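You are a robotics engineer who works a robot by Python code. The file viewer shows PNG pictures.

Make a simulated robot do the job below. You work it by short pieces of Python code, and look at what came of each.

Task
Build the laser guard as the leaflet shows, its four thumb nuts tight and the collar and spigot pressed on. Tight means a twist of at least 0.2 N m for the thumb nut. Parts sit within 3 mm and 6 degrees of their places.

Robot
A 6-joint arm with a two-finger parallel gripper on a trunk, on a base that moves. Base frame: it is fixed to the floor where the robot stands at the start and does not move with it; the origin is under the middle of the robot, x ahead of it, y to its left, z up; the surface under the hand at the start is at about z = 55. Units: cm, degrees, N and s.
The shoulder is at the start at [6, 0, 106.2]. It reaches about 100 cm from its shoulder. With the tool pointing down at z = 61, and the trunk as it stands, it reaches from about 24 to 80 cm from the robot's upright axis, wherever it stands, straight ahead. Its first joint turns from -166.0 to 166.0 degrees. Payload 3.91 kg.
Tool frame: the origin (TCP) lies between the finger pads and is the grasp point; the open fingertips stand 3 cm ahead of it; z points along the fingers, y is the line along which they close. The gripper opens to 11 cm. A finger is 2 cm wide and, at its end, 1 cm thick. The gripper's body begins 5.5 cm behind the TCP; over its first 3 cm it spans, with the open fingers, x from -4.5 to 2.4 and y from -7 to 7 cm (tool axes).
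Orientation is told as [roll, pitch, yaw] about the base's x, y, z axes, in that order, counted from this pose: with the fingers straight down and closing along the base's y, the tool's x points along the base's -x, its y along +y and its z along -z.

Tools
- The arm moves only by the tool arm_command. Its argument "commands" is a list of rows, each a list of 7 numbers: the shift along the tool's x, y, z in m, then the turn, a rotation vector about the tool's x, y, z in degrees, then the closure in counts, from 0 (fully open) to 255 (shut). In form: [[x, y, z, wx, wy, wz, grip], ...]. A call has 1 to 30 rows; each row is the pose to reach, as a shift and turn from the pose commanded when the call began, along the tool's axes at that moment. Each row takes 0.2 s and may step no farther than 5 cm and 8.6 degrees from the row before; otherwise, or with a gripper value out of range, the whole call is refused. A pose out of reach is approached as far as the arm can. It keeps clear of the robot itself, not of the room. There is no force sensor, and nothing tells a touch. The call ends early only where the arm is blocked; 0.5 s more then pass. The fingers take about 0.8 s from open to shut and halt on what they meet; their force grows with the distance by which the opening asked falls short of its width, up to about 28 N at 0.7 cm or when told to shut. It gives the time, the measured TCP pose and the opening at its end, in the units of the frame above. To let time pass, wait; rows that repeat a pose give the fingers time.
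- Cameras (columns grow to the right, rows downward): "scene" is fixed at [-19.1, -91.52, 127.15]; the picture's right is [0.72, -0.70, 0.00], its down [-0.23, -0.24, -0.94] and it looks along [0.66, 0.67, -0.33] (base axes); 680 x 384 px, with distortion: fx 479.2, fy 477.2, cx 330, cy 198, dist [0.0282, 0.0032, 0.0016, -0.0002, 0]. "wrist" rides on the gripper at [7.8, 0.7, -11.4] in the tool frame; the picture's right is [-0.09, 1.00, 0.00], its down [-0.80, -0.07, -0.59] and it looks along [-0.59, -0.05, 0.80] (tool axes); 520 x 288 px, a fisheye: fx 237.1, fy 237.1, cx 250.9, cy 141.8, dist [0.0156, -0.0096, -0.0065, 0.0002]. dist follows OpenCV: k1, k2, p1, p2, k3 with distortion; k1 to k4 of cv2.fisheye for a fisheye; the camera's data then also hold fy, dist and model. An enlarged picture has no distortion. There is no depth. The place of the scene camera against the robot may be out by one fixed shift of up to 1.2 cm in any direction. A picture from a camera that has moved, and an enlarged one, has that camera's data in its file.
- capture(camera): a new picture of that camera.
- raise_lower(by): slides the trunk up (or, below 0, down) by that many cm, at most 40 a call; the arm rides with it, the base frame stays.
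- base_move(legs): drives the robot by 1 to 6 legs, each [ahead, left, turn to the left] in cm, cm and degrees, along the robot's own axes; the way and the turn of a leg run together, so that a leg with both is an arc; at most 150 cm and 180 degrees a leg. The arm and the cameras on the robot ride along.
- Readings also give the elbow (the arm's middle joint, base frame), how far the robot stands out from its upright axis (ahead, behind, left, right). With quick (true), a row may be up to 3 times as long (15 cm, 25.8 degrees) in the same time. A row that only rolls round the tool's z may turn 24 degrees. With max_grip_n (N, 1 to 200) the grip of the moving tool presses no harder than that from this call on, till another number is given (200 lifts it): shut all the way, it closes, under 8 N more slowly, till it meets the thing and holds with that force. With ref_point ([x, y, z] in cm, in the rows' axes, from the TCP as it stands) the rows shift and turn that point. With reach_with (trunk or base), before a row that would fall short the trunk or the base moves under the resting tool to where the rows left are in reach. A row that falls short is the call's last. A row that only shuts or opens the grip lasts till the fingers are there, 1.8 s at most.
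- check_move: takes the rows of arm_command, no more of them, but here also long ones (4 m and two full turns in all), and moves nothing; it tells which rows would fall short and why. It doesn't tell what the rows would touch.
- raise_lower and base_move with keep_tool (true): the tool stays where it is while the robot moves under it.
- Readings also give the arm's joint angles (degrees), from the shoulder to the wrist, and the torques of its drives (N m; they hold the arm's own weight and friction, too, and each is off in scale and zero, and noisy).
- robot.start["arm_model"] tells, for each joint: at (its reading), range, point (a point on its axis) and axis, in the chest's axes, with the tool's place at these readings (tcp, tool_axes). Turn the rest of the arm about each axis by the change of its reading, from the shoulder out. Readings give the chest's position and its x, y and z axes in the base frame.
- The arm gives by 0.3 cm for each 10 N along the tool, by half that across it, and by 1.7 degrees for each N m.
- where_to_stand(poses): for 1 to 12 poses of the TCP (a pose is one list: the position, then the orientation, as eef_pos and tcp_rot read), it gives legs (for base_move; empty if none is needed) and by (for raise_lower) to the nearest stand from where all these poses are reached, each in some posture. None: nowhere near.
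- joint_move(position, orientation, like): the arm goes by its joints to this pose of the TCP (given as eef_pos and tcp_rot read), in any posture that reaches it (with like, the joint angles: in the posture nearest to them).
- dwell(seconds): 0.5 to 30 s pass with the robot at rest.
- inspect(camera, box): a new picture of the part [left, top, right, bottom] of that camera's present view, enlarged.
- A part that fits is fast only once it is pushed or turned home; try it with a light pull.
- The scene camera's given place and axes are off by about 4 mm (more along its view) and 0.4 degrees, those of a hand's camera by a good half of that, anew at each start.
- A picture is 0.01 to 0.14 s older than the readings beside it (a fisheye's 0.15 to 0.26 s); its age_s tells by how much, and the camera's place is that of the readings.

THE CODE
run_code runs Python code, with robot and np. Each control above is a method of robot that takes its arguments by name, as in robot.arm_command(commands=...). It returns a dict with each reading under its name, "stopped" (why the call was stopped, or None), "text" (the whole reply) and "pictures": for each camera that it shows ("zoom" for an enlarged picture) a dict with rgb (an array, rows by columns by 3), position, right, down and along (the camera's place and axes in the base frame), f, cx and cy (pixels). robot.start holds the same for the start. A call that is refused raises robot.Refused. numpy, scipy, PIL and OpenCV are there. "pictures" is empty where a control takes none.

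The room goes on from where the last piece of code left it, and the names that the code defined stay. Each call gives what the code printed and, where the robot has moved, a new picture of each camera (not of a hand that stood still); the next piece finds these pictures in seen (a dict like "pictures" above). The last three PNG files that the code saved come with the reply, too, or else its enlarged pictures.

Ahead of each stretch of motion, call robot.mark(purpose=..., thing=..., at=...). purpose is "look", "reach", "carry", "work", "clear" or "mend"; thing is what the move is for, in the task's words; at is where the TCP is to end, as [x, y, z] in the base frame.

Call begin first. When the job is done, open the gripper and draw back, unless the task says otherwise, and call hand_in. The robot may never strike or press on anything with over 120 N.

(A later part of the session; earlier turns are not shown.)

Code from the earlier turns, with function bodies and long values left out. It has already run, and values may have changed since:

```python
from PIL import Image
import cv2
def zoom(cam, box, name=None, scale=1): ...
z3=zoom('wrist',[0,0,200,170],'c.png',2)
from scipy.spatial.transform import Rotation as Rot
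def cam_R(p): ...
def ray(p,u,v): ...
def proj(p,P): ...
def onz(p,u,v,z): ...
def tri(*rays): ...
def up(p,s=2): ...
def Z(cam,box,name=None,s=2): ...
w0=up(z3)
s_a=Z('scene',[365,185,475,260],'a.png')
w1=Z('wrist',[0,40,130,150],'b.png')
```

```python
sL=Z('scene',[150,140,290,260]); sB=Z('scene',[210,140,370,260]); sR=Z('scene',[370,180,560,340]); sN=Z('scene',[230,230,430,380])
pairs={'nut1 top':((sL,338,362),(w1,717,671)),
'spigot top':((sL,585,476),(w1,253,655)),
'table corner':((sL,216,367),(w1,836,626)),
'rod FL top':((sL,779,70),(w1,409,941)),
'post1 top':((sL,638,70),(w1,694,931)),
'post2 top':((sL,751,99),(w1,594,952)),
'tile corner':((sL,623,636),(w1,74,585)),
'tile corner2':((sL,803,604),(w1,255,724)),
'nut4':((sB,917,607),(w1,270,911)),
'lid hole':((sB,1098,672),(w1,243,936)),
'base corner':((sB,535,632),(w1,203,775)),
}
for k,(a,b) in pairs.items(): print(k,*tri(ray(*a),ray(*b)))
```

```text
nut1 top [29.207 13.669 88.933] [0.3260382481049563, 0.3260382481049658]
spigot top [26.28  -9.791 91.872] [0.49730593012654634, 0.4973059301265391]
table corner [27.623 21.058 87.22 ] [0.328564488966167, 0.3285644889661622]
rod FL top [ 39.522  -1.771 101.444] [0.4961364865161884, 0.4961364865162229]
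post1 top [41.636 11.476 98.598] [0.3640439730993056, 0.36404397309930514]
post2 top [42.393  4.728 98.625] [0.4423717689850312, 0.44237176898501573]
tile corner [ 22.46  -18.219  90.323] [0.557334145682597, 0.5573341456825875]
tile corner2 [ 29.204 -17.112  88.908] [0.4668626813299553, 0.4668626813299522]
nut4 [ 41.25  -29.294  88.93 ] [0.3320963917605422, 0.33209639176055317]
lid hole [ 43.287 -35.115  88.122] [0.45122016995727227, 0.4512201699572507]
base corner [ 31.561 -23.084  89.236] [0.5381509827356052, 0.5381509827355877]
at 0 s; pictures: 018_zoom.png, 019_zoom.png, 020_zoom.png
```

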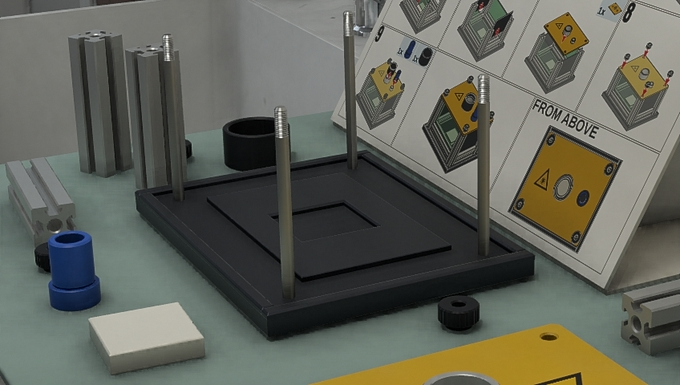

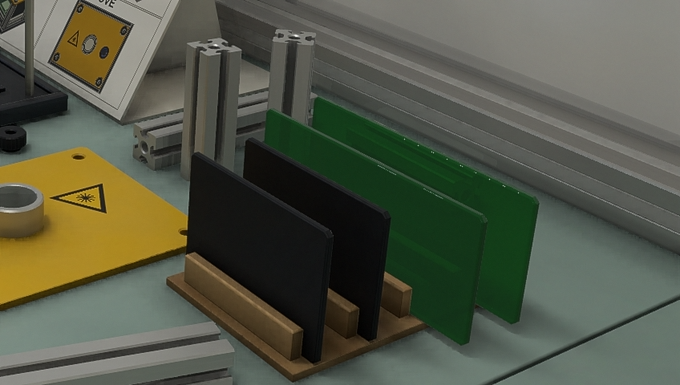

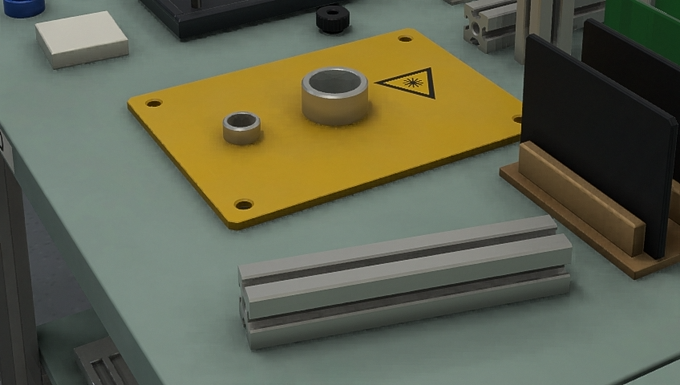

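```python
T=87.3
def show(n,p,u,v,z): 
    P=onz(p,u,v,z); print(n,P); return P
def height(p,bot,top):
    B=onz(p,*bot,T); o,d=ray(p,*top); t=((B[:2]-o[:2])@d[:2])/(d[:2]@d[:2]); return B,(o+t*d)[2]-T
print('post corner',height(s_a,(490,718),(572,184)), height(sL,(660,353),(634,84)))
print('base corner',height(sB,(540,678),(535,632)), height(sB,(1068,550),(1068,508)), height(sB,(274,418),(271,388)))
for n,b,t in [('NL',(577,598),(560,214)),('NR',(967,510),(967,152)),('FL',(357,400),(334,70)),('FR',(705,337),(695,23))]:
    B=onz(sB,*b,T+1.6); o,d=ray(sB,*t); tt=((B[:2]-o[:2])@d[:2])/(d[:2]@d[:2]); print(n,B,(o+tt*d))
for u,v in [(308,206),(810,77),(487,408),(1040,238)]: show('lidhole',sN,u,v,T+.5)
show('lid ring',sN,669,160,T+2.8);show('lid small',sN,484,239,T+1.7)
for u,v in [(502,699),(1139,584)]: show('rail near bottom',sN,u,v,T)
for u,v in [(477,533),(1098,429),(500,603),(1144,490)]: show('rail near top',sN,u,v,T+3)
for u,v in [(457,325),(535,316),(509,420),(595,404)]: show('rail left top',sL,u,v,T+3)
for u,v in [(257,478),(350,530),(1040,352)]: show('rail far top',s_a,u,v,T+3)
show('post3',s_a,597,146,T+11.4);show('post4',s_a,939,104,T+11.4)
for u,v in [(623,636),(803,604),(853,676),(667,714)]: show('tile',sL,u,v,T+1.4)
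print('tile',height(sL,(670,748),(667,714)))
for b,t in [((632,724),(662,468)),((745,680),(775,432)),((930,690),(968,438)),((1032,648),(1073,402))]:
    B=onz(sR,*b,T+.5); o,d=ray(sR,*t); tt=((B[:2]-o[:2])@d[:2])/(d[:2]@d[:2]); print('panel',B,(o+tt*d))
show('collar',sL,960,254,T+3); show('nut',sL,822,285,T+1.6)
show('leaflet',s_a,205,480,T);show('leaflet',sL,1112,250,T)
```

```text
post corner (array([ 46.593, -43.262,  87.3  ]), np.float64(10.394427914704565)) (array([40.504, 10.249, 87.3  ]), np.float64(10.93285494841895))
base corner (array([ 31.367, -22.735,  87.3  ]), np.float64(1.5320430993027259)) (array([ 50.079, -27.085,  87.3  ]), np.float64(1.5119405313296426)) (array([38.111,  2.284, 87.3  ]), np.float64(1.1911526478072716))
NL [ 33.684 -21.685  88.9  ] [ 33.67  -21.675 101.26 ]
NR [ 47.386 -25.001  88.9  ] [ 47.356 -24.971 101.162]
FL [39.011 -1.983 88.9  ] [ 38.988  -1.968 101.204]
FR [52.645 -5.421 88.9  ] [ 52.598  -5.382 101.243]
lidhole [ 23.461 -30.141  87.8  ]
lidhole [ 42.919 -35.015  87.8  ]
lidhole [ 19.852 -43.703  87.8  ]
lidhole [ 39.25  -48.643  87.8  ]
lid ring [ 31.317 -39.419  90.1  ]
lid small [ 24.837 -37.691  89.   ]
rail near bottom [ 12.352 -53.146  87.3  ]
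rail near bottom [ 27.14  -61.306  87.3  ]
rail near top [ 13.575 -50.869  90.3  ]
rail near top [ 28.355 -58.882  90.3  ]
rail near top [ 12.184 -53.382  90.3  ]
rail near top [ 26.939 -61.378  90.3  ]
rail left top [32.294 10.699 90.3  ]
rail left top [34.934  9.607 90.3  ]
rail left top [28.512  0.12  90.3  ]
rail left top [31.469 -0.536 90.3  ]
rail far top [ 46.564 -37.635  90.3  ]
rail far top [ 45.961 -40.361  90.3  ]
rail far top [ 62.537 -44.486  90.3  ]
post3 [ 46.705 -44.769  98.7  ]
post4 [ 52.802 -47.66   98.7  ]
tile [ 23.578 -15.139  88.7  ]
tile [ 28.822 -16.94   88.7  ]
tile [ 26.898 -22.326  88.7  ]
tile [ 21.628 -20.714  88.7  ]
tile (array([ 21.963, -20.136,  87.3  ]), np.float64(1.0853263603707148))
panel [ 32.41  -63.329  87.8  ] [ 32.459 -63.418  96.097]
panel [ 36.711 -64.475  87.8  ] [ 36.713 -64.478  96.024]
panel [ 40.136 -68.535  87.8  ] [ 40.133 -68.526  96.104]
panel [ 44.445 -69.689  87.8  ] [ 44.442 -69.679  96.104]
collar [51.221  4.693 90.3  ]
nut [47.338  8.866 88.9  ]
leaflet [ 51.079 -32.578  87.3  ]
leaflet [62.059  8.348 87.3  ]
at 0 s; pictures: none, as the robot has not moved
```

```python
sG=Z('scene',[90,0,200,110],'a.png')
sG2=Z('scene',[125,55,190,110],'b.png')
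wG=Z('wrist',[130,60,400,220],'c.png')
print({a:b for a,b in wG.items() if a!='rgb'})
def tool_R(rpy):
    return Rot.from_euler('xyz',rpy,degrees=True).as_matrix()@np.diag([-1.,1,-1])
R0=tool_R(robot.start['tcp_rot']); P0=np.array(robot.start['eef_pos'])
w=robot.start['pictures']['wrist']
print(R0.T@(w['position']-P0), cam_R(w)@R0)
for sy in (-5.5,5.5):
    for sx in(-1,1): print(proj(sG2,P0+R0@np.array([sx,sy,3])),proj(wG,P0+R0@np.array([sx,sy,3])))
```

```text
{'position': array([ 30.71,  31.57, 124.49]), 'right': array([ 0.087,  0.996, -0.001]), 'down': array([ 0.801, -0.069,  0.595]), 'along': array([ 0.592, -0.052, -0.804]), 'f': 775.0, 'cx': 451.7, 'cy': 527.9, 'age_s': 0.203}
[  7.82    0.58  -11.471] [[-0.087  0.996 -0.001]
 [-0.801 -0.07  -0.594]
 [-0.592 -0.051  0.804]]
[[912.255 607.992]] [[212.38  477.851]]
[[810.283 618.666]] [[186.256 396.462]]
[[641.141 552.948]] [[715.583 440.22 ]]
[[542.258 562.448]] [[727.139 352.988]]
at 0 s; pictures: a.png, b.png, c.png
```

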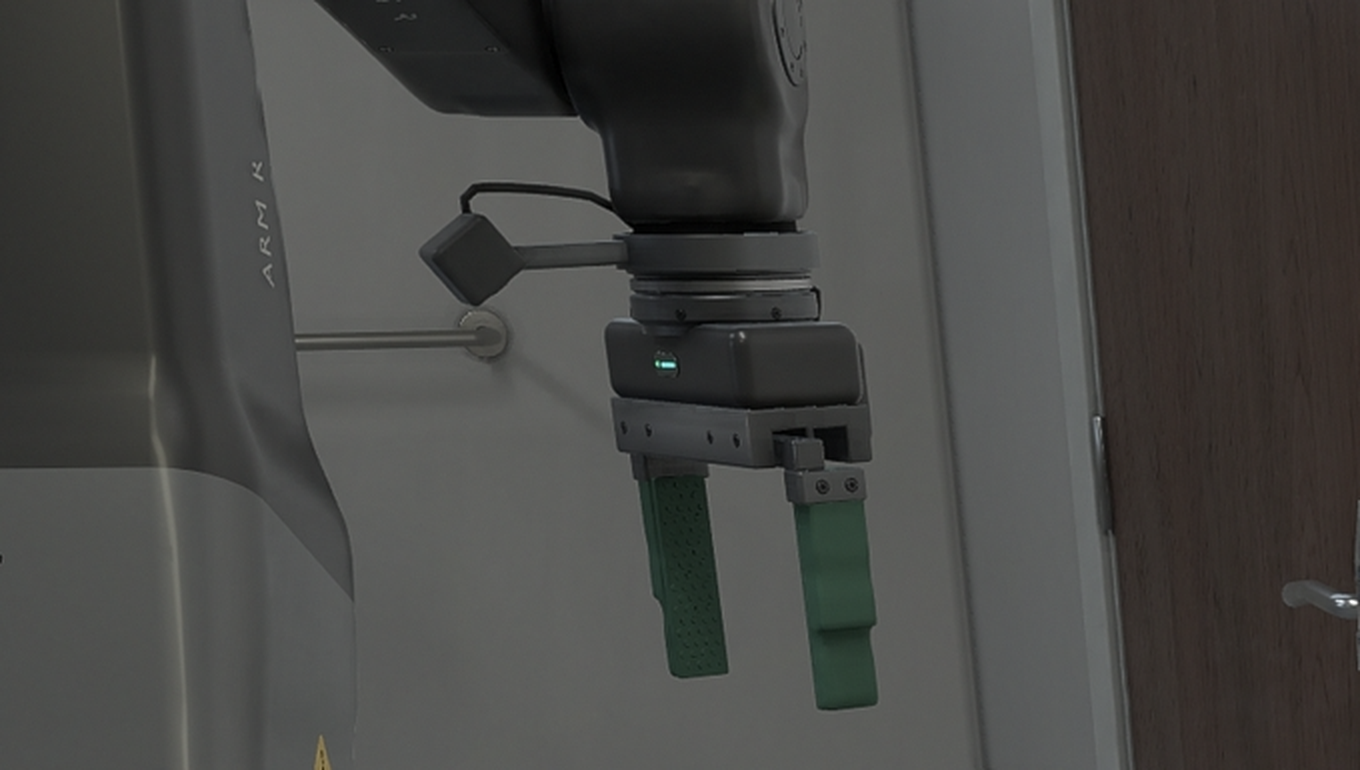

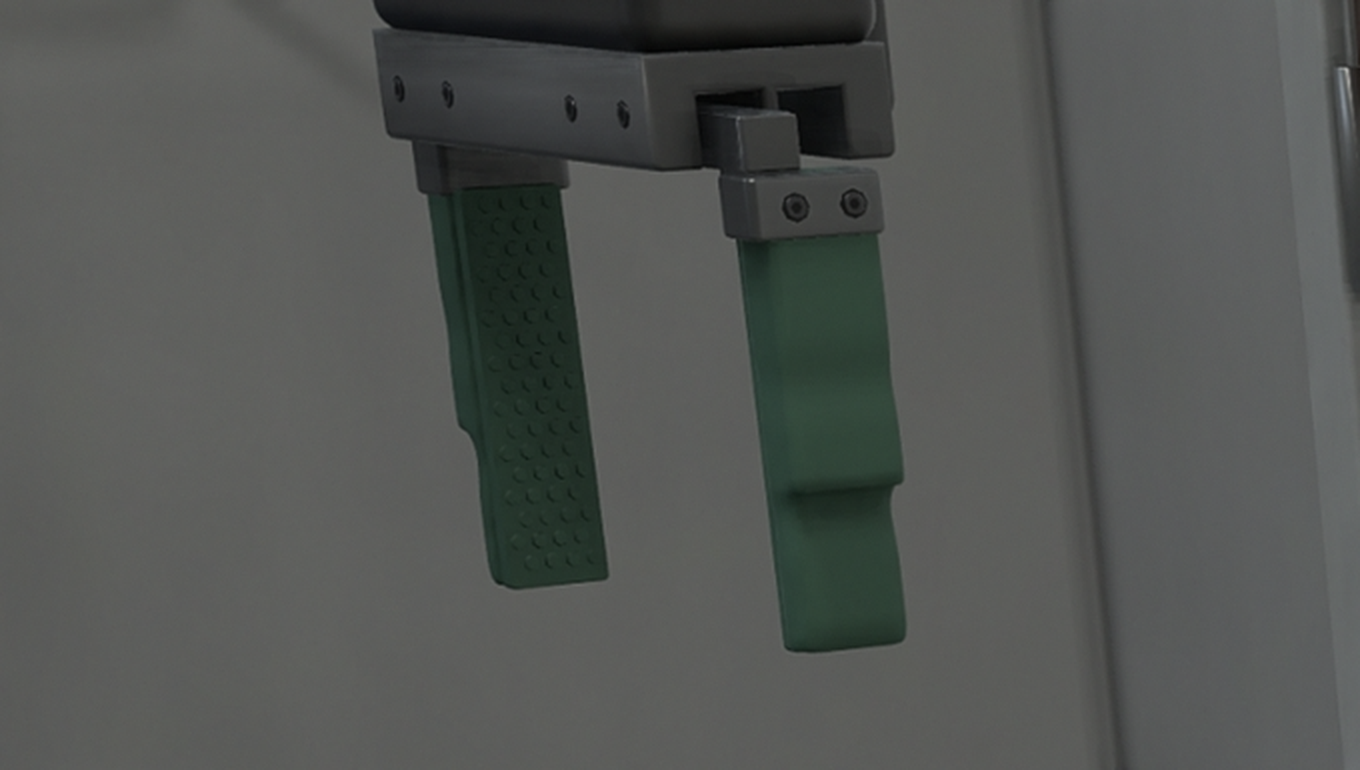

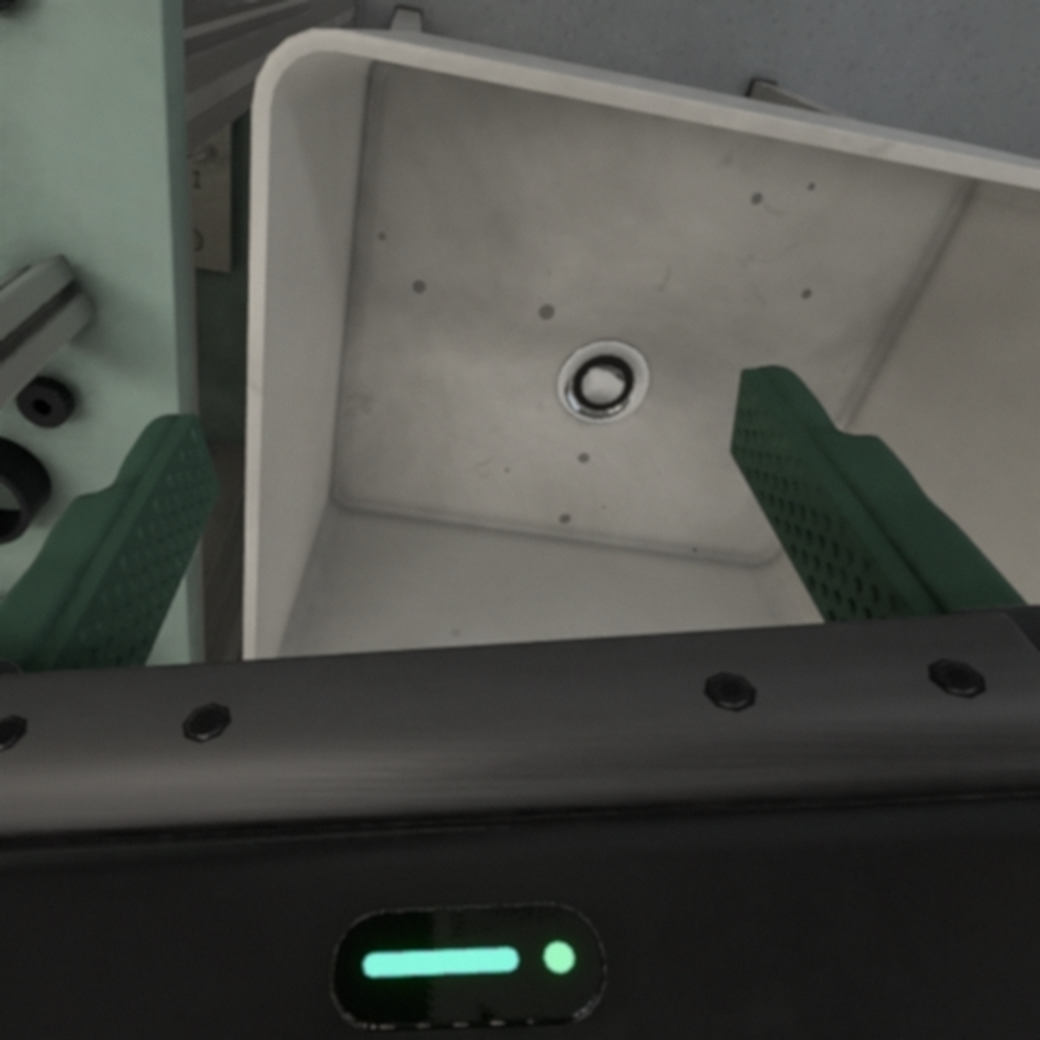

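```python
import time
from scipy.spatial.transform import Slerp
class S: pass
st=S(); st.P=np.array(robot.start['eef_pos'],float); st.R=tool_R([0,0,0]); st.gap=11.0; st.r=robot.start; st.log=[]
def Rz(a): return Rot.from_euler('z',a,degrees=True).as_matrix()
def cnt(gap): return float(np.clip(255*(1-gap/11.0),0,255))
def yaw_of(R): return np.degrees(np.arctan2(-R[1,0],-R[0,0]))
st.rpy=np.zeros(3)
def plan(wps, acc=45.):
    """wps: dict(p, yaw, [rp], [gap], [v], [r]) ; returns samples [x,y,z,roll,pitch,yaw,gap] every 0.2 s"""
    X=[np.r_[st.P,st.rpy,st.gap]]; V=[]; B=[0]
    for w in wps:
        x=X[-1].copy()
        if 'p' in w: x[:3]=w['p']
        if 'rp' in w: x[3:5]=w['rp']
        if 'yaw' in w: x[5]=w['yaw']
        if 'gap' in w: x[6]=w['gap']
        X.append(x); V.append(w.get('v',21.)); B.append(w.get('r',3.))
    def L(d): return max(np.linalg.norm(d[:3]),np.linalg.norm(d[3:6])*0.55,abs(d[6])*0.5,1e-6)
    pts=[X[0]]; vs=[V[0]]
    n=len(X)
    for i in range(1,n):
        a=pts[-1]; 
        if i<n-1:
            l1=L(X[i]-X[i-1]); l2=L(X[i+1]-X[i]); r=min(B[i],l1*.49,l2*.49)
            e=X[i]-(X[i]-X[i-1])*r/l1; f=X[i]+(X[i+1]-X[i])*r/l2
        else: e=X[i]; r=0
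        m=max(2,int(L(e-a)/.05))
        for t in np.linspace(0,1,m+1)[1:]: pts.append(a+(e-a)*t); vs.append(V[i-1])
        if r>0:
            m=max(4,int(2*r/.05))
            vc=min(max(V[i-1],V[i]), np.sqrt(acc*1.5*r))
            for t in np.linspace(0,1,m+1)[1:]:
                pts.append((1-t)**2*e+2*t*(1-t)*X[i]+t*t*f); vs.append(vc)
    pts=np.array(pts); vs=np.array(vs,float); ds=np.array([L(d) for d in np.diff(pts,axis=0)])
    vs[0]=0; vs[-1]=0
    for i in range(1,len(vs)): vs[i]=min(vs[i],np.sqrt(vs[i-1]**2+2*acc*ds[i-1]))
    for i in range(len(vs)-2,-1,-1): vs[i]=min(vs[i],np.sqrt(vs[i+1]**2+2*acc*ds[i]))
    t=np.r_[0,np.cumsum(ds/np.maximum((vs[1:]+vs[:-1])/2,1e-6))]
    N=max(1,int(np.ceil(t[-1]/.2))); ts=np.linspace(0,t[-1],N+1)[1:]
    return np.stack([np.interp(ts,t,pts[:,k]) for k in range(7)],1)
def rows_of(sm):
    R=tool_R(st.rpy); out=[]
    for x in sm:
        d=R.T@(x[:3]-st.P)/100; w=Rot.from_matrix(R.T@tool_R(x[3:6])).as_rotvec(degrees=True)
        out.append([*map(float,d),*map(float,w),cnt(x[6])])
    return out
def report(r):
    print('t',r['time'],'pos',r['eef_pos'],'rot',r['tcp_rot'],'gap',r['finger_gap'],'| cmd',st.P,st.rpy,'| stop',r['stopped'])
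    print('  q',r['joint angles'],'tau',r['joint torques'],'chest',r['chest position'])
def send(sm,quiet=False,**kw):
    sm=np.array(sm,float); i=0
    while i<len(sm):
        j=min(len(sm),i+30)
        while abs(sm[j-1,5]-st.rpy[2])>175: j-=1
        r=robot.arm_command(commands=rows_of(sm[i:j]),**kw); st.r=r
        x=sm[j-1]; st.P=x[:3].copy(); st.rpy=x[3:6].copy(); st.gap=x[6]
        st.log.append((st.P.copy(),st.rpy.copy(),r['eef_pos'],r['tcp_rot'],r['joint angles'],r['joint torques'],r['finger_gap']))
        if r['stopped']:
            print('STOPPED',r['text']); break
        i=j
    if not quiet: report(r)
    return r
def go(*wps,acc=45.,quiet=False,**kw): return send(plan(wps,acc),quiet=quiet,**kw)
def grip(gap,**kw): return send([np.r_[st.P,st.rpy,gap]],**kw)
def W(p=None,yaw=None,**k):
    if p is not None: k['p']=np.array(p,float)
    if yaw is not None: k['yaw']=yaw
    return k
sm=plan([W([35,-6,112],-8,gap=9)])
print(sm)
print(robot.check_move(commands=rows_of(sm))['text'])
for p in ([25,-19,91,0,0,-19,8],[47,-62,97,0,0,76,8],[20,-56,91,0,0,-28,8],[55,-41,91,0,0,-20,8]):
    print(robot.check_move(commands=rows_of(np.array([[35,-6,112,0,0,-8,9],p],float)))['text'])
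```

```text
[[ 38.456  30.193 112.999   0.      0.     -0.168  10.958]
 [ 38.233  27.861 112.934   0.      0.     -0.673  10.832]
 [ 37.88   24.165 112.832   0.      0.     -1.472  10.632]
 [ 37.509  20.272 112.725   0.      0.     -2.315  10.421]
 [ 37.137  16.378 112.617   0.      0.     -3.157  10.211]
 [ 36.765  12.485 112.51    0.      0.     -4.     10.   ]
 [ 36.393   8.592 112.403   0.      0.     -4.843   9.789]
 [ 36.021   4.698 112.295   0.      0.     -5.685   9.579]
 [ 35.65    0.805 112.188   0.      0.     -6.528   9.368]
 [ 35.297  -2.891 112.086   0.      0.     -7.327   9.168]
 [ 35.074  -5.223 112.021   0.      0.     -7.832   9.042]
 [ 35.     -6.    112.      0.      0.     -8.      9.   ]]
every row is in reach
every row is in reach
every row is in reach
every row is in reach
every row is in reach
at 0 s; pictures: scene, wrist
```

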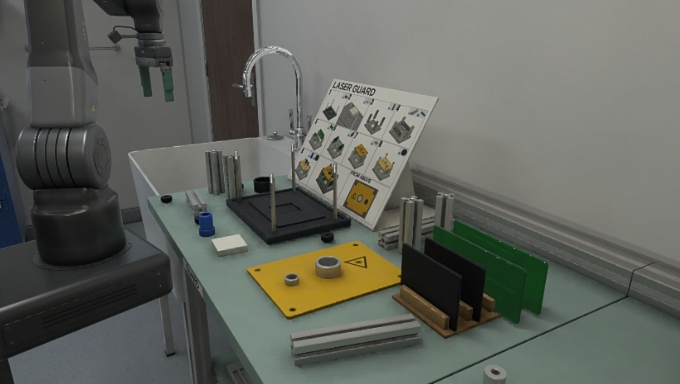

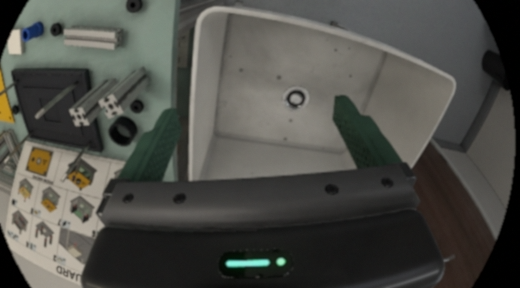

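```python
def tiny(): Image.fromarray(np.zeros((4,4,3),np.uint8)).save('t.png')
def stitch(tiles,F,crop=None):
    lo=np.array([[(-p['cx'])/p['f'],(-p['cy'])/p['f']] for p in tiles]).min(0)
    hi=np.array([[(p['rgb'].shape[1]-1-p['cx'])/p['f'],(p['rgb'].shape[0]-1-p['cy'])/p['f']] for p in tiles]).max(0)
    if crop is not None: lo=np.maximum(lo,crop[0]); hi=np.minimum(hi,crop[1])
    Wd,H=(np.ceil((hi-lo)*F)+1).astype(int); cx,cy=-lo*F
    acc=np.zeros((H,Wd,3),np.float32); ws=np.zeros((H,Wd),np.float32)
    for p in tiles:
        s=F/p['f']; M=np.array([[s,0,cx-p['cx']*s],[0,s,cy-p['cy']*s]])
        h,w=p['rgb'].shape[:2]
        wy=np.minimum(np.arange(h)+.01,np.arange(h)[::-1]+.01); wx=np.minimum(np.arange(w)+.01,np.arange(w)[::-1]+.01)
        wt=(np.minimum(wy[:,None],30)*np.minimum(wx[None],30)).astype(np.float32)*(p['f']/F)**4
        a=cv2.warpAffine(p['rgb'].astype(np.float32),M,(Wd,H),flags=cv2.INTER_CUBIC,borderMode=cv2.BORDER_REPLICATE)
        b=cv2.warpAffine(wt,M,(Wd,H),flags=cv2.INTER_LINEAR)
        acc+=a*b[...,None]; ws+=b
    q={k:v for k,v in tiles[0].items() if k!='rgb'}
    q.update(rgb=np.clip(acc/np.maximum(ws,1e-9)[...,None],0,255).astype(np.uint8),f=F,cx=cx,cy=cy)
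    return q
def scene_mosaic(box=(140,120,570,384)):
    x0,y0,x1,y1=box; tl=[]
    xs=np.linspace(x0,max(x0,x1-112),max(1,int(np.ceil((x1-x0-112)/100))+1)); ys=np.linspace(y0,max(y0,y1-63),max(1,int(np.ceil((y1-y0-63)/54))+1))
    for y in ys:
        for x in xs: tl.append(zoom('scene',[x,y,x+112,y+63]))
    q=stitch(tl,2900.); q['cam']='scene'; q['tcp']=np.array(st.r['eef_pos'],float); q['rot']=np.array(st.r['tcp_rot'],float); q['gap']=st.r['finger_gap']
    return q
t0=time.time()
M0=scene_mosaic((110,0,570,384)); print(M0['rgb'].shape,time.time()-t0)
for b in ([207,98,293,184],[0,100,86,186],[60,60,146,146],[207,0,293,86],[60,0,146,86]):
    p=zoom('wrist',b); print(b,p['rgb'].shape,p['f'],p['cx'],p['cy'])
Image.fromarray(M0['rgb']).resize((M0['rgb'].shape[1]//3,M0['rgb'].shape[0]//3),Image.LANCZOS).save('a.png')
Image.fromarray(zoom('wrist',[60,60,146,146])['rgb']).save('b.png')
```

```text
(2327, 2771, 3) 40.14755058288574
[207, 98, 293, 184] (520, 520, 3) 1402.1 265.3 264.9
[0, 100, 86, 186] (520, 520, 3) 513.8 945.8 255.0
[60, 60, 146, 146] (520, 520, 3) 834.1 914.0 446.3
[207, 0, 293, 86] (520, 520, 3) 1161.5 265.0 797.8
[60, 0, 146, 86] (520, 520, 3) 668.7 842.1 658.4
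at 0 s; pictures: a.png, b.png
```

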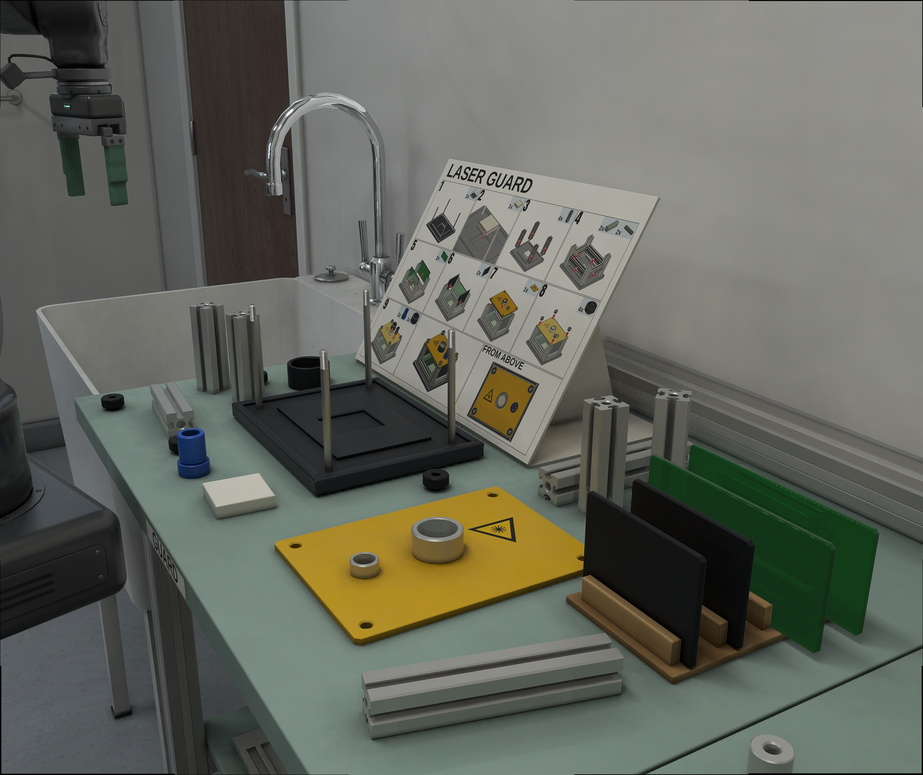

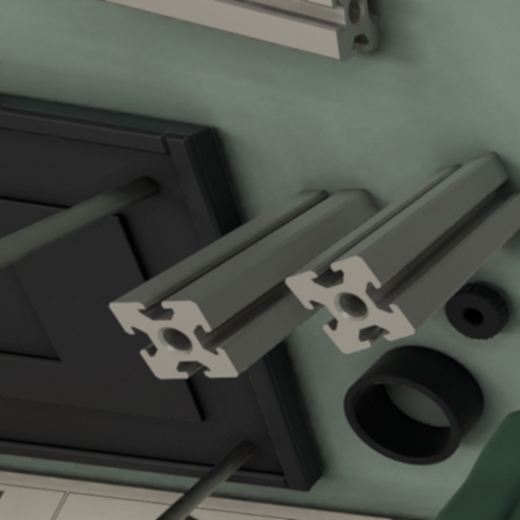

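```python
def wrist_mosaic(box=(130,0,390,180),F=1400.,size=86,crop=None):
    x0,y0,x1,y1=box; tl=[]; stp=size*.9
    xs=np.linspace(x0,max(x0,x1-size),max(1,int(np.ceil((x1-x0-size)/stp))+1)); ys=np.linspace(y0,max(y0,y1-size),max(1,int(np.ceil((y1-y0-size)/stp))+1))
    for y in ys:
        for x in xs: tl.append(zoom('wrist',[x,y,x+size,y+size]))
    q=stitch(tl,F,crop); q['cam']='wrist'; q['tcp']=np.array(st.r['eef_pos'],float); q['rot']=np.array(st.r['tcp_rot'],float); q['gap']=st.r['finger_gap']
    return q
def save(q,name,maxw=1400,maxh=1100):
    im=q['rgb'] if isinstance(q,dict) else q
    s=min(1,maxw/im.shape[1],maxh/im.shape[0])
    Image.fromarray(im).resize((int(round(im.shape[1]*s)),int(round(im.shape[0]*s))),Image.LANCZOS).save(name); return s
VW={}; VS={0:M0}
VW[0]=wrist_mosaic((10,0,390,200),F=900.,size=66,crop=np.array([[-2.1,-1.1],[.75,.5]]))
print(VW[0]['rgb'].shape)
robot.mark(purpose='reach',thing='white tile',at=[25.2,-18.8,91])
r=go(W([34,-4,111],-8,gap=9))
VW[1]=wrist_mosaic((70,0,430,180),F=1200.,size=76,crop=np.array([[-1.1,-.9],[1.1,.3]]))
VS[1]=scene_mosaic((150,20,300,140))
print(save(VW[1],'a.png'),save(VS[1],'b.png'))
```

```text
(1441, 2566, 3)
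t 3.0 pos [33.96, -4.26, 111.01] rot [0.1, 0.2, -8.1] gap 9.0 | cmd [ 34.  -4. 111.] [ 0.  0. -8.] | stop None
  q [-4.6, 1.1, 0.0, 110.1, 0.2, 69.0, 12.6] tau [-0.72, -3.74, -1.32, -8.74, -0.77, -0.02, 0.19] chest [-0.03, -0.03, 106.14]
0.5301022340022719 1
at 3 s; pictures: scene, wrist, a.png, b.png
```

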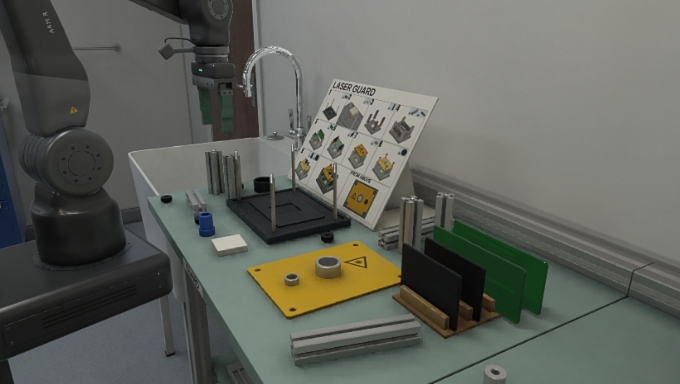

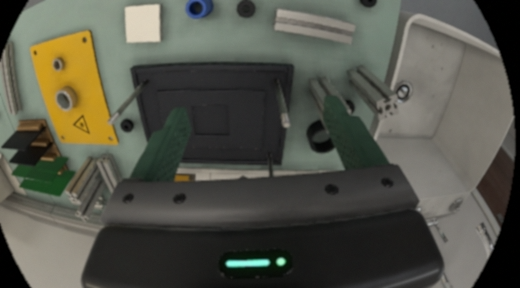

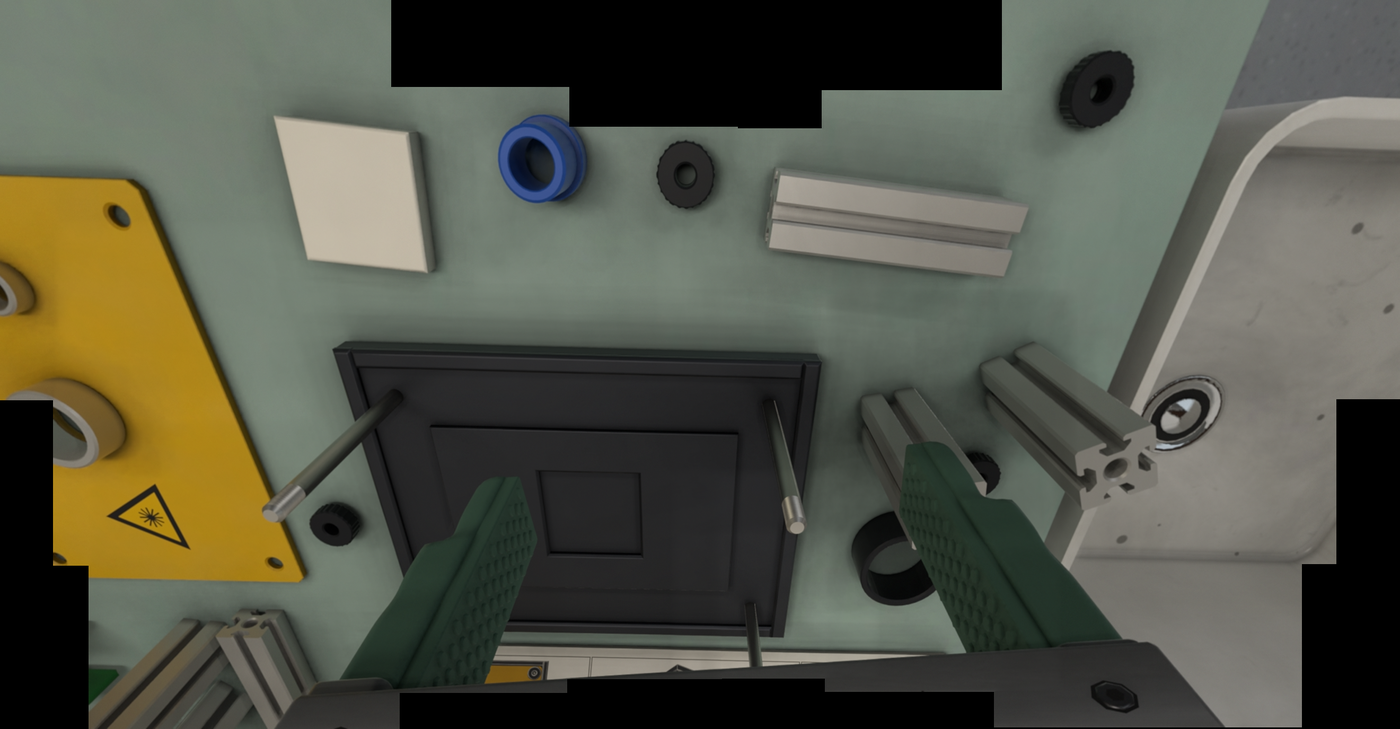

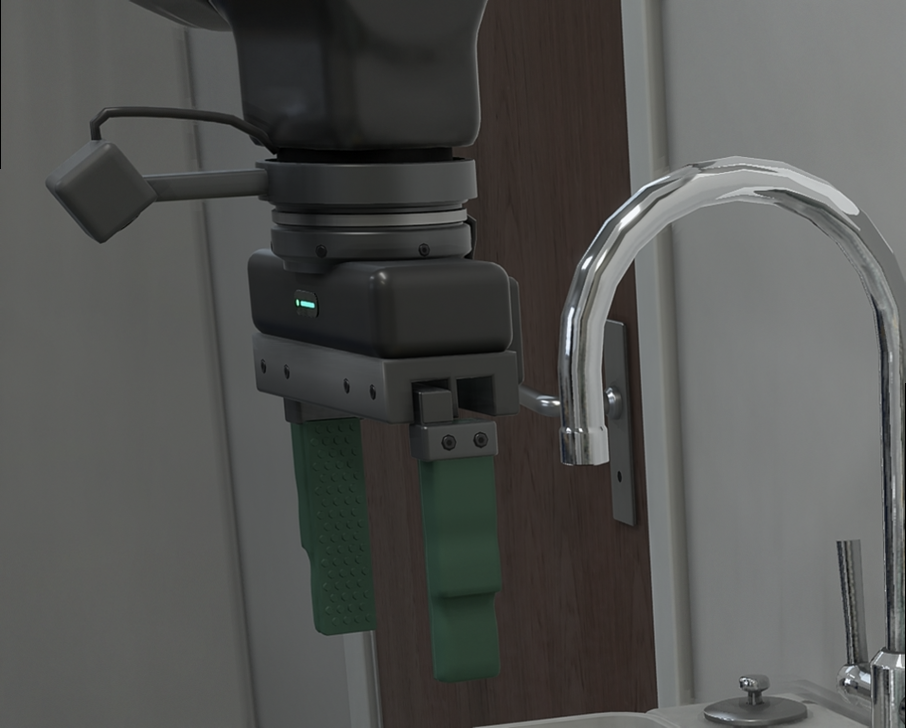

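```python
def crop(q,c,w,h=None,s=1.,gamma=1.):
    h=h or w; u,v=c
    M=np.array([[s,0,-(u-w/2)*s],[0,s,-(v-h/2)*s]])
    im=cv2.warpAffine(q['rgb'],M,(int(w*s),int(h*s)),flags=cv2.INTER_CUBIC)
    if gamma!=1: im=(255*(im/255.)**gamma).astype(np.uint8)
    o=dict(q); o.update(rgb=im,f=q['f']*s,cx=q['cx']*s+M[0,2],cy=q['cy']*s+M[1,2]); return o
c=crop(VW[1],(1090,930),1000,640,1.4,.55); save(c,'a.png')
c2=crop(M0,(1070,1180),820,660,1.65,.6); save(c2,'b.png')
```

```text
at 3 s; pictures: a.png, b.png
```

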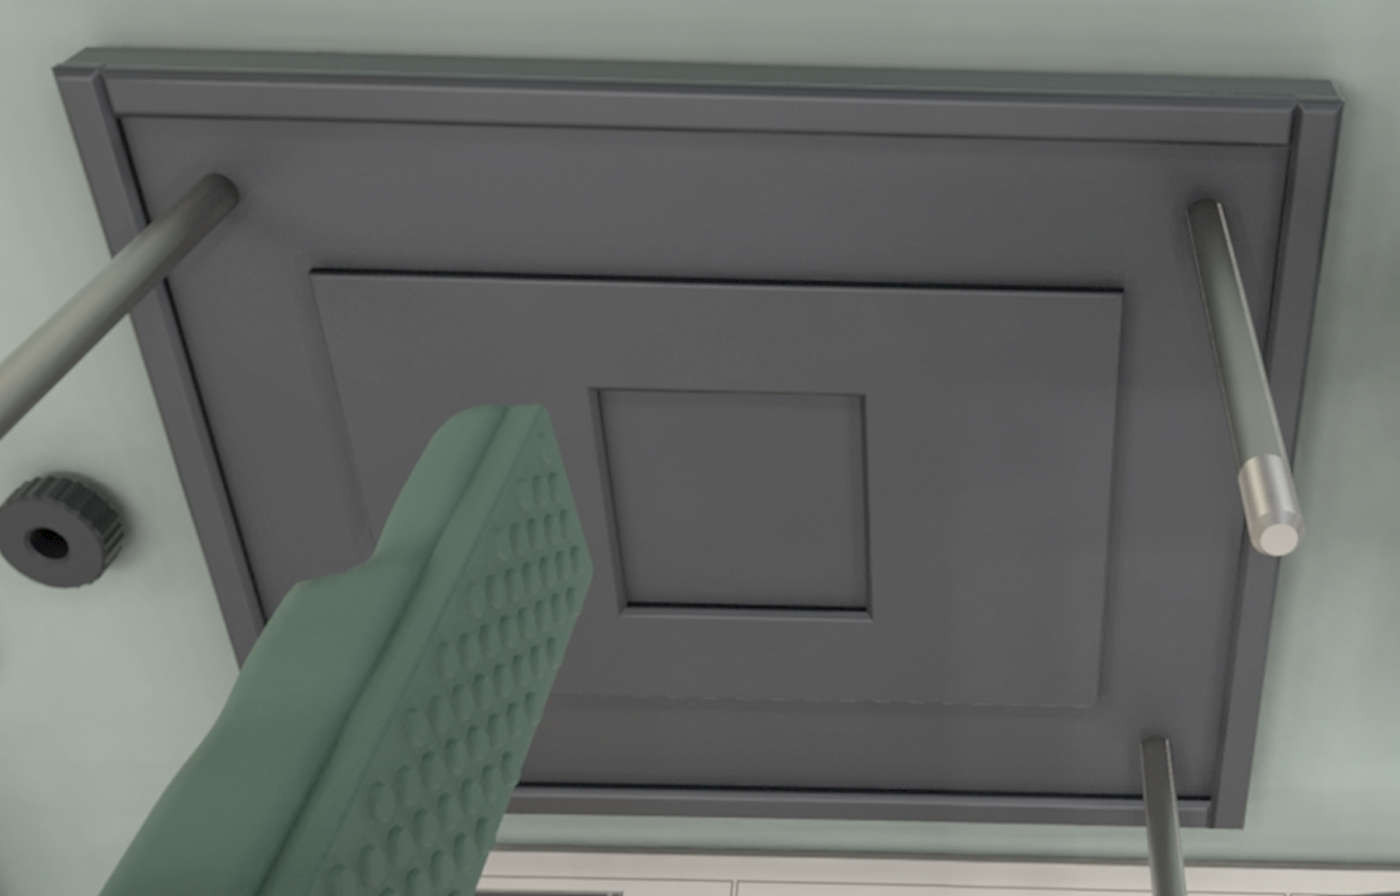

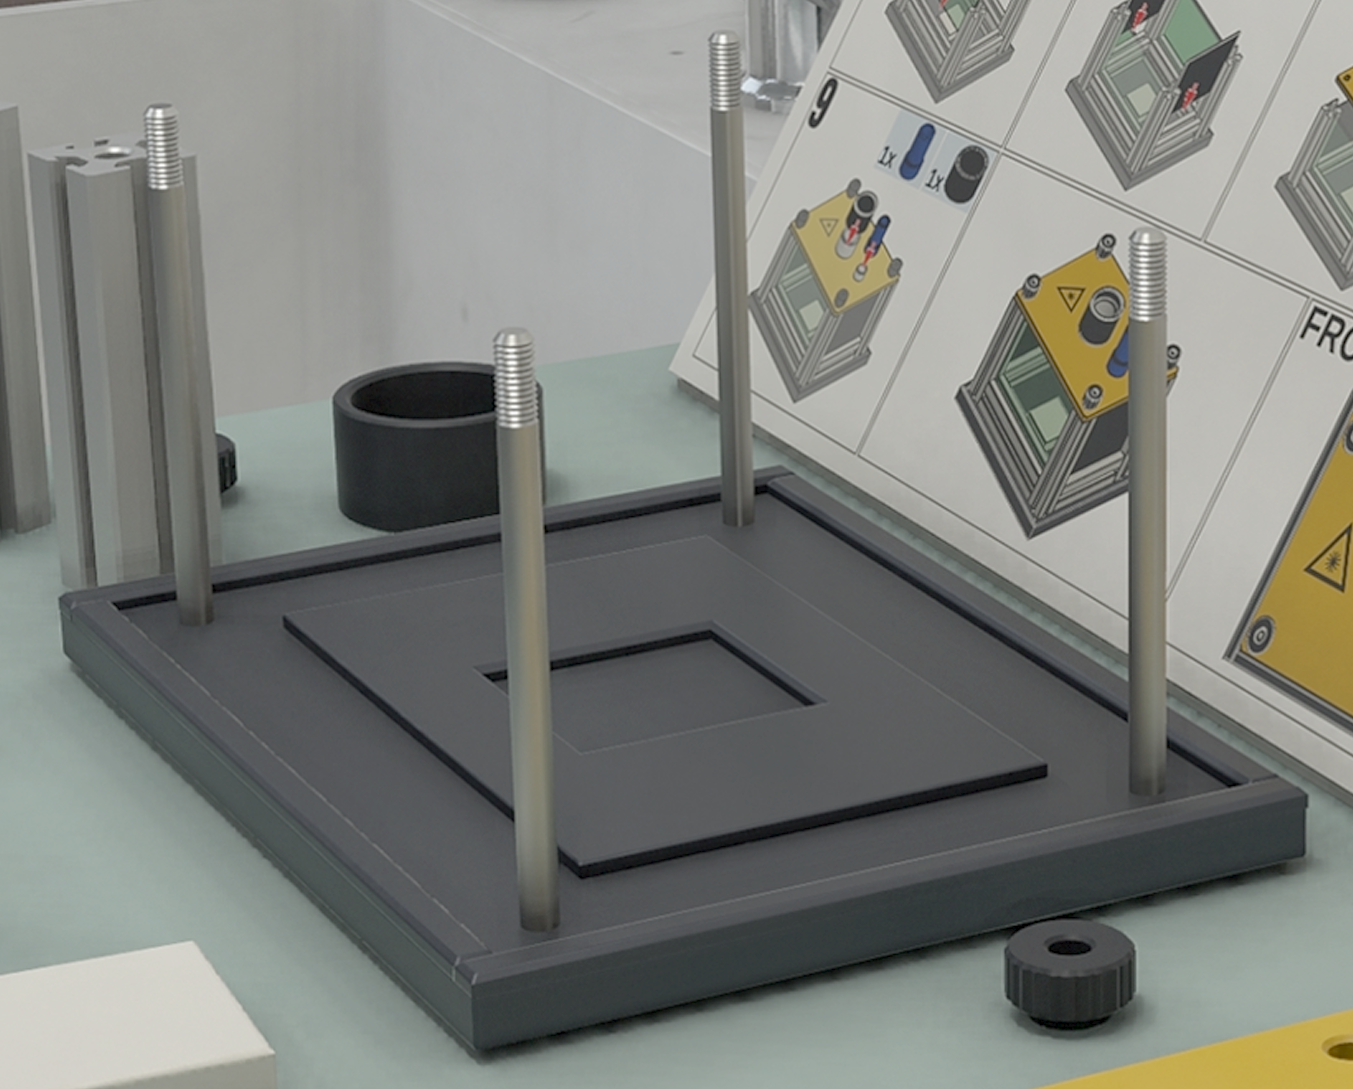

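```python
def mount(q):
    R=tool_R(q['rot']); return R.T@(q['position']-q['tcp']), Rot.from_matrix(R.T@cam_R(q).T).as_rotvec(degrees=True)
for k in VW: print(mount(VW[k]), VW[k]['position'], VW[k]['tcp'])
for i in range(3):
    r=robot.capture(camera='wrist'); p=r['pictures']['wrist']; print({k:v for k,v in r.items() if k not in('pictures',)}, p['position'],list(p['right']),list(p['along']))
print(st.r['text'])
tiny()
```

```text
(array([  7.82 ,   0.58 , -11.471]), array([-27.642, -30.087,  91.435])) [ 30.71  31.57 124.49] [ 38.53  30.97 113.02]
(array([  7.791,   0.685, -11.592]), array([-27.556, -30.212,  91.423])) [ 26.38  -2.51 122.63] [ 33.96  -4.26 111.01]
{'stopped': None, 'text': 'taken', 'taken': ''} [ 26.38  -2.51 122.63] [np.float64(0.2267), np.float64(0.974), np.float64(-0.0001)] [np.float64(0.5764), np.float64(-0.1342), np.float64(-0.806)]
{'stopped': None, 'text': 'taken', 'taken': ''} [ 26.38  -2.51 122.63] [np.float64(0.2267), np.float64(0.974), np.float64(-0.0001)] [np.float64(0.5764), np.float64(-0.1342), np.float64(-0.806)]
{'stopped': None, 'text': 'taken', 'taken': ''} [ 26.38  -2.51 122.63] [np.float64(0.2267), np.float64(0.974), np.float64(-0.0001)] [np.float64(0.5764), np.float64(-0.1342), np.float64(-0.806)]
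time: 3.0
eef_pos: [33.96, -4.26, 111.01]
tcp_rot: [0.1, 0.2, -8.1]
finger_gap: 9.0
joint angles: [-4.6, 1.1, 0.0, 110.1, 0.2, 69.0, 12.6]
joint torques: [-0.72, -3.74, -1.32, -8.74, -0.77, -0.02, 0.19]
elbow: [1.8, -0.35, 149.21]
joints allow a turn about the tool's z of: [160.0, -180.0]
trunk travel left (down, up): [-47.7, 6.3]
robot x, y, heading: [0.24, -0.02, 0.1]
stands out: [38.6, 28.0, 28.0, 28.0]
chest position: [-0.03, -0.03, 106.14]
chest axes: [[1.0, 0.0, 0.0], [0.0, 1.0, 0.0001], [0.0, -0.0001, 1.0]]
at 3 s; pictures: none, as the robot has not moved
```

```python
src=r'''
import numpy as np, cv2
from scipy.spatial.transform import Rotation as Rot
from scipy.optimize import least_squares
from scipy.ndimage import map_coordinates, gaussian_filter
P={}; PRI={}
def par(**k):
    for n,v in k.items():
        if isinstance(v,tuple): P[n]=float(v[0]); PRI[n]=(float(v[0]),float(v[1]))
        else: P[n]=float(v); PRI[n]=(float(v),30.)
def rv(a,b,c):
    return cv2.Rodrigues(np.radians(np.array([a,b,c],float)))[0]
def RZ(a):
    c,s=np.cos(np.radians(a)),np.sin(np.radians(a)); return np.array([[c,-s,0],[s,c,0],[0,0,1.]])
MOUNT={'t':np.array([7.8,0.66,-11.45]),'R':rv(-27.6,-30.15,91.43)}
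def ortho(R):
    u,s,vt=np.linalg.svd(R); return u@vt
def nomR(q):
    if '_R' not in q: q['_R']=ortho(np.array([q['right'],q['down'],q['along']],float).T)
    return q['_R']
WV={}
def toolpose(q,P=P):
    """tool pose at stop q['id'] from the wrist camera's given pose"""
    i=q['id']; pos,Rc=WV[i]
    R=Rc@MOUNT['R'].T; t=pos-R@MOUNT['t']
    k='v%s_'%i
    if k+'x' in P:
        t=t+np.array([P[k+'x'],P[k+'y'],P[k+'z']]); R=rv(P[k+'a'],P[k+'b'],P[k+'c'])@R
    return t,R
def campose(q,P=P):
    if q['cam']=='scene':
        return np.array(q['position'])+np.array([P['sx'],P['sy'],P['sz']]), nomR(q)@rv(P['sa'],P['sb'],P['sc'])
    t,R=toolpose(q,P)
    return t+R@(MOUNT['t']+np.array([P['wx'],P['wy'],P['wz']])), R@MOUNT['R']@rv(P['wa'],P['wb'],P['wc'])
def pr(q,X,P=P,cp=None):
    o,R=cp or campose(q,P); c=(np.atleast_2d(X)-o)@R
    k=P['sf'] if q['cam']=='scene' else P['wf']
    return np.stack([q['cx']+q['f']*k*c[:,0]/c[:,2],q['cy']+q['f']*k*c[:,1]/c[:,2]],1)
def cray(q,u,v,P=P):
    o,R=campose(q,P); k=P['sf'] if q['cam']=='scene' else P['wf']
    d=R@np.array([(u-q['cx'])/q['f']/k,(v-q['cy'])/q['f']/k,1.]); return o,d/np.linalg.norm(d)
def conz(q,u,v,z):
    o,d=cray(q,u,v); return o+d*(z-o[2])/d[2]
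class Obs:
    def __init__(s,q,fn,uv,n=None,idx=None,sig=1.,tag=''):
        s.q={k:v for k,v in q.items() if k!='rgb'}; s.fn=fn; s.uv=np.atleast_2d(np.array(uv,float)); s.n=n; s.idx=idx; s.sig=sig; s.tag=tag
    def res(s,P):
        cp=campose(s.q,P); X=s.fn(P,s.q,cp[0])
        if isinstance(X,tuple): X=X[0]
        X=np.atleast_2d(X)
        if s.idx is not None: X=X[s.idx]
        d=pr(s.q,X,P,cp)-s.uv
        return (d.ravel() if s.n is None else (d*s.n).sum(1))/s.sig
class Track(dict):
    def __init__(s,d): dict.__init__(s,d); s.used=set()
    def __getitem__(s,k): s.used.add(k); return dict.__getitem__(s,k)
def solve(obs,free=None,iters=8,verbose=True,c=2.):
    deps=[]
    for o in obs:
        t=Track(P); o.res(t); deps.append(t.used)
    names=sorted(set().union(*deps))
    if free is not None: names=[n for n in names if (free(n) if callable(free) else n in free)]
    ix={n:i for i,n in enumerate(names)}; N=len(names)
    for it in range(iters):
        H=np.zeros((N,N)); g=np.zeros(N); tot=0; cntr=0
        for o,d in zip(obs,deps):
            ns=[n for n in d if n in ix]
            if not ns: continue
            r=o.res(P); J=np.zeros((len(r),len(ns)))
            for j,n in enumerate(ns):
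                v=P[n]; P[n]=v+1e-4; J[:,j]=(o.res(P)-r)/1e-4; P[n]=v
            w=1/(1+(r/c)**2) if it>1 or o.n is not None else np.ones(len(r))
            if o.n is not None: w=w*min(1,8/len(r))
            ii=np.array([ix[n] for n in ns]); H[np.ix_(ii,ii)]+=J.T@(J*w[:,None]); g[ii]+=J.T@(w*r); tot+=(w*r*r).sum(); cntr+=w.sum()
        for n in names:
            m,s=PRI[n]; H[ix[n],ix[n]]+=1/s**2; g[ix[n]]+=(P[n]-m)/s**2
        dx=-np.linalg.solve(H,g)
        for n in names: P[n]+=dx[ix[n]]
        if np.abs(dx).max()<2e-4 and it>2: break
    sd=np.sqrt(np.diag(np.linalg.inv(H))); SD.update({n:sd[ix[n]] for n in names})
    if verbose: print('rms %.2f'%np.sqrt(tot/max(cntr,1e-9)))
    return names
SD={}
def pp(*pre):
    for p in pre: print('  '.join('%s=%.3f(%.3f)'%(n,P[n],SD.get(n,0)) for n in P if n.startswith(p)))
par(sx=(0,.9),sy=(0,.9),sz=(0,.9),sa=(0,.4),sb=(0,.4),sc=(0,.4),sf=(1,.002),wx=(0,.25),wy=(0,.25),wz=(0,.25),wa=(0,.3),wb=(0,.3),wc=(0,.3),wf=(1,.002))
'''
exec(src)
def reg(i,*views,noise=(.03,.04)):
    for q in views:
        q['id']=i
        if q['cam']=='wrist': WV[i]=(np.array(q['position'],float),nomR(q))
    par(**{'v%s_%s'%(i,a):(0,noise[0] if a in 'xyz' else noise[1]) for a in 'xyzabc'})
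reg(0,VW[0],VS[0]); reg(1,VW[1],VS[1]); c['id']=1; c2['id']=0
for q in (sL,sB,sR,sN,s_a,sG2): q['cam']='scene'; q['id']=0
for q in (w1,wG): q['cam']='wrist'; q['id']=0
par(T=87.3,Bx=43.2,By=-13.5,Byaw=-14,Bf=1.3,Bh=12.4,Bdx=7,Bdy=10,Bpx=5.4,Bpy=8.4,Bph=.3,Bk=2.9)
def Bp(P,x,y,z): return np.array([P['Bx'],P['By'],P['T']+P['Bf']])+RZ(P['Byaw'])@np.array([x,y,z])
rodtop=lambda a,b:(lambda P,q=None,o=None:Bp(P,a*P['Bdx'],b*P['Bdy'],P['Bh']))
rodbot=lambda a,b:(lambda P,q=None,o=None:Bp(P,a*P['Bdx'],b*P['Bdy'],0))
plat=lambda a,b:(lambda P,q=None,o=None:Bp(P,a*P['Bpx'],b*P['Bpy'],P['Bph']))
pock=lambda a,b:(lambda P,q=None,o=None:Bp(P,a*P['Bk'],b*P['Bk'],P['Bph']))
def freept(n,X):
    par(**{n+'_x':X[0],n+'_y':X[1],n+'_z':X[2]}); return lambda P,q=None,o=None:np.array([P[n+'_x'],P[n+'_y'],P[n+'_z']])
def scaled(q,s):
    o={k:v for k,v in q.items() if k!='rgb'}; o.update(f=q['f']*s,cx=(q['cx']+.5)*s-.5,cy=(q['cy']+.5)*s-.5); return o
v1s=scaled(VW[1],.53010)
O=[]
def A(fn,*l,sig=1.5,tag=''):
    for q,u,v in l: O.append(Obs(q,fn,(u,v),sig=sig,tag=tag))
A(rodtop(-1,1),(c,1278,539),(c2,161,106),(w1,409,941),(v1s,796,527)); A(rodtop(-1,-1),(c2,513,332),(v1s,269,516)); A(rodtop(1,1),(c2,722,34)); A(rodtop(1,-1),(c2,1148,232))
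A(rodbot(-1,-1),(c,219,193),(c2,539,922),sig=2.5);A(rodbot(-1,1),(c,1206,217),(c2,196,620),sig=2.5);A(rodbot(1,1),(c,1156,750),(c2,738,521),sig=2.5);A(rodbot(1,-1),(c2,1148,789),sig=2.5)
A(plat(-1,-1),(c,311,275),(c2,582,863));A(plat(-1,1),(c,1123,294),(c2,284,615));A(plat(1,1),(c,1098,708),(c2,706,536));A(plat(1,-1),(c2,1047,764))
A(pock(-1,-1),(c,589,387),(c2,583,753));A(pock(-1,1),(c,865,394),(c2,472,666));A(pock(1,1),(c,873,619),(c2,711,621));A(pock(1,-1),(c,619,615),(c2,828,703))
A(freept('n4',(41,-29,89)),(c,49,542),(c2,1070,945),(w1,270,911))
A(freept('n1',(29,13,89)),(sL,338,362),(w1,717,671),(v1s,1102,90))
A(freept('p1t',(41,11,98)),(sL,638,70),(w1,694,931),(v1s,1116,466))
A(freept('spt',(26,-9,92)),(sL,585,476),(w1,253,655),(v1s,532,163))
A(freept('lh1',(43,-35,88)),(sB,1098,672),(w1,243,936),(v1s,274,563),(sN,810,77))
A(freept('lh2',(23,-30,88)),(sN,308,206),(v1s,117,215))
A(freept('tr1',(35,-40,88)),(sN,748,166),(v1s,155,485),(w1,108,861))
A(freept('tr2',(40,-38,88)),(sN,863,134),(v1s,190,549),(w1,161,915))
PRI['Bf']=(1.3,.01)
solve(O); pp('s','w','B','T','v','n','p1','lh','tr')
print(np.round([np.abs(o.res(P)).max()*o.sig for o in O],1))
```

```text
rms 0.56
sx=0.791(0.355)  sy=-0.265(0.411)  sz=1.325(0.296)  sa=-0.352(0.076)  sb=-0.081(0.137)  sc=0.030(0.072)  sf=1.000(0.002)  spt_x=26.581(0.254)  spt_y=-9.574(0.249)  spt_z=92.336(0.263)
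wx=0.066(0.242)  wy=-0.034(0.237)  wz=0.104(0.241)  wa=0.056(0.108)  wb=-0.091(0.100)  wc=-0.164(0.095)  wf=1.000(0.002)
Bx=44.107(0.278)  By=-13.373(0.260)  Byaw=-14.440(0.131)  Bf=1.300(0.010)  Bh=12.323(0.056)  Bdx=7.014(0.032)  Bdy=10.028(0.034)  Bpx=5.430(0.025)  Bpy=8.435(0.032)  Bph=0.354(0.030)  Bk=2.983(0.014)
T=88.174(0.267)
v0_x=0.005(0.029)  v0_y=-0.001(0.030)  v0_z=0.002(0.029)  v0_a=0.000(0.037)  v0_b=-0.005(0.040)  v0_c=0.003(0.037)  v1_x=-0.005(0.029)  v1_y=0.001(0.030)  v1_z=-0.004(0.029)  v1_a=-0.002(0.037)  v1_b=0.006(0.039)  v1_c=-0.001(0.038)
n4_x=41.623(0.284)  n4_y=-29.462(0.271)  n4_z=89.422(0.269)  n1_x=29.485(0.255)  n1_y=13.682(0.250)  n1_z=89.492(0.265)
p1t_x=41.825(0.269)  p1t_y=11.342(0.260)  p1t_z=98.929(0.259)
lh1_x=43.562(0.294)  lh1_y=-35.285(0.282)  lh1_z=88.559(0.273)  lh2_x=24.134(0.262)  lh2_y=-30.274(0.265)  lh2_z=88.533(0.273)
tr1_x=36.750(0.286)  tr1_y=-38.686(0.282)  tr1_z=88.603(0.275)  tr2_x=41.296(0.295)  tr2_y=-39.909(0.287)  tr2_z=88.637(0.276)
[0.5 0.6 0.4 0.3 2.  0.9 1.4 0.5 0.8 2.2 0.5 0.8 1.6 0.9 1.2 1.4 1.3 0.8 1.2 1.7 0.5 1.5 0.5 1.7 0.3 1.6 1.  1.3 2.  0.7 1.5 1.2 2.9 0.1 0.7 0.5 2.6 0.8 2.9
 0.3 3.4 0.7 0.4 0.3 0.3 0.6 0.2 0.2 0.8 1.2 1.2 0.3 1.1 0.9]
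at 3 s; pictures: none, as the robot has not moved
```

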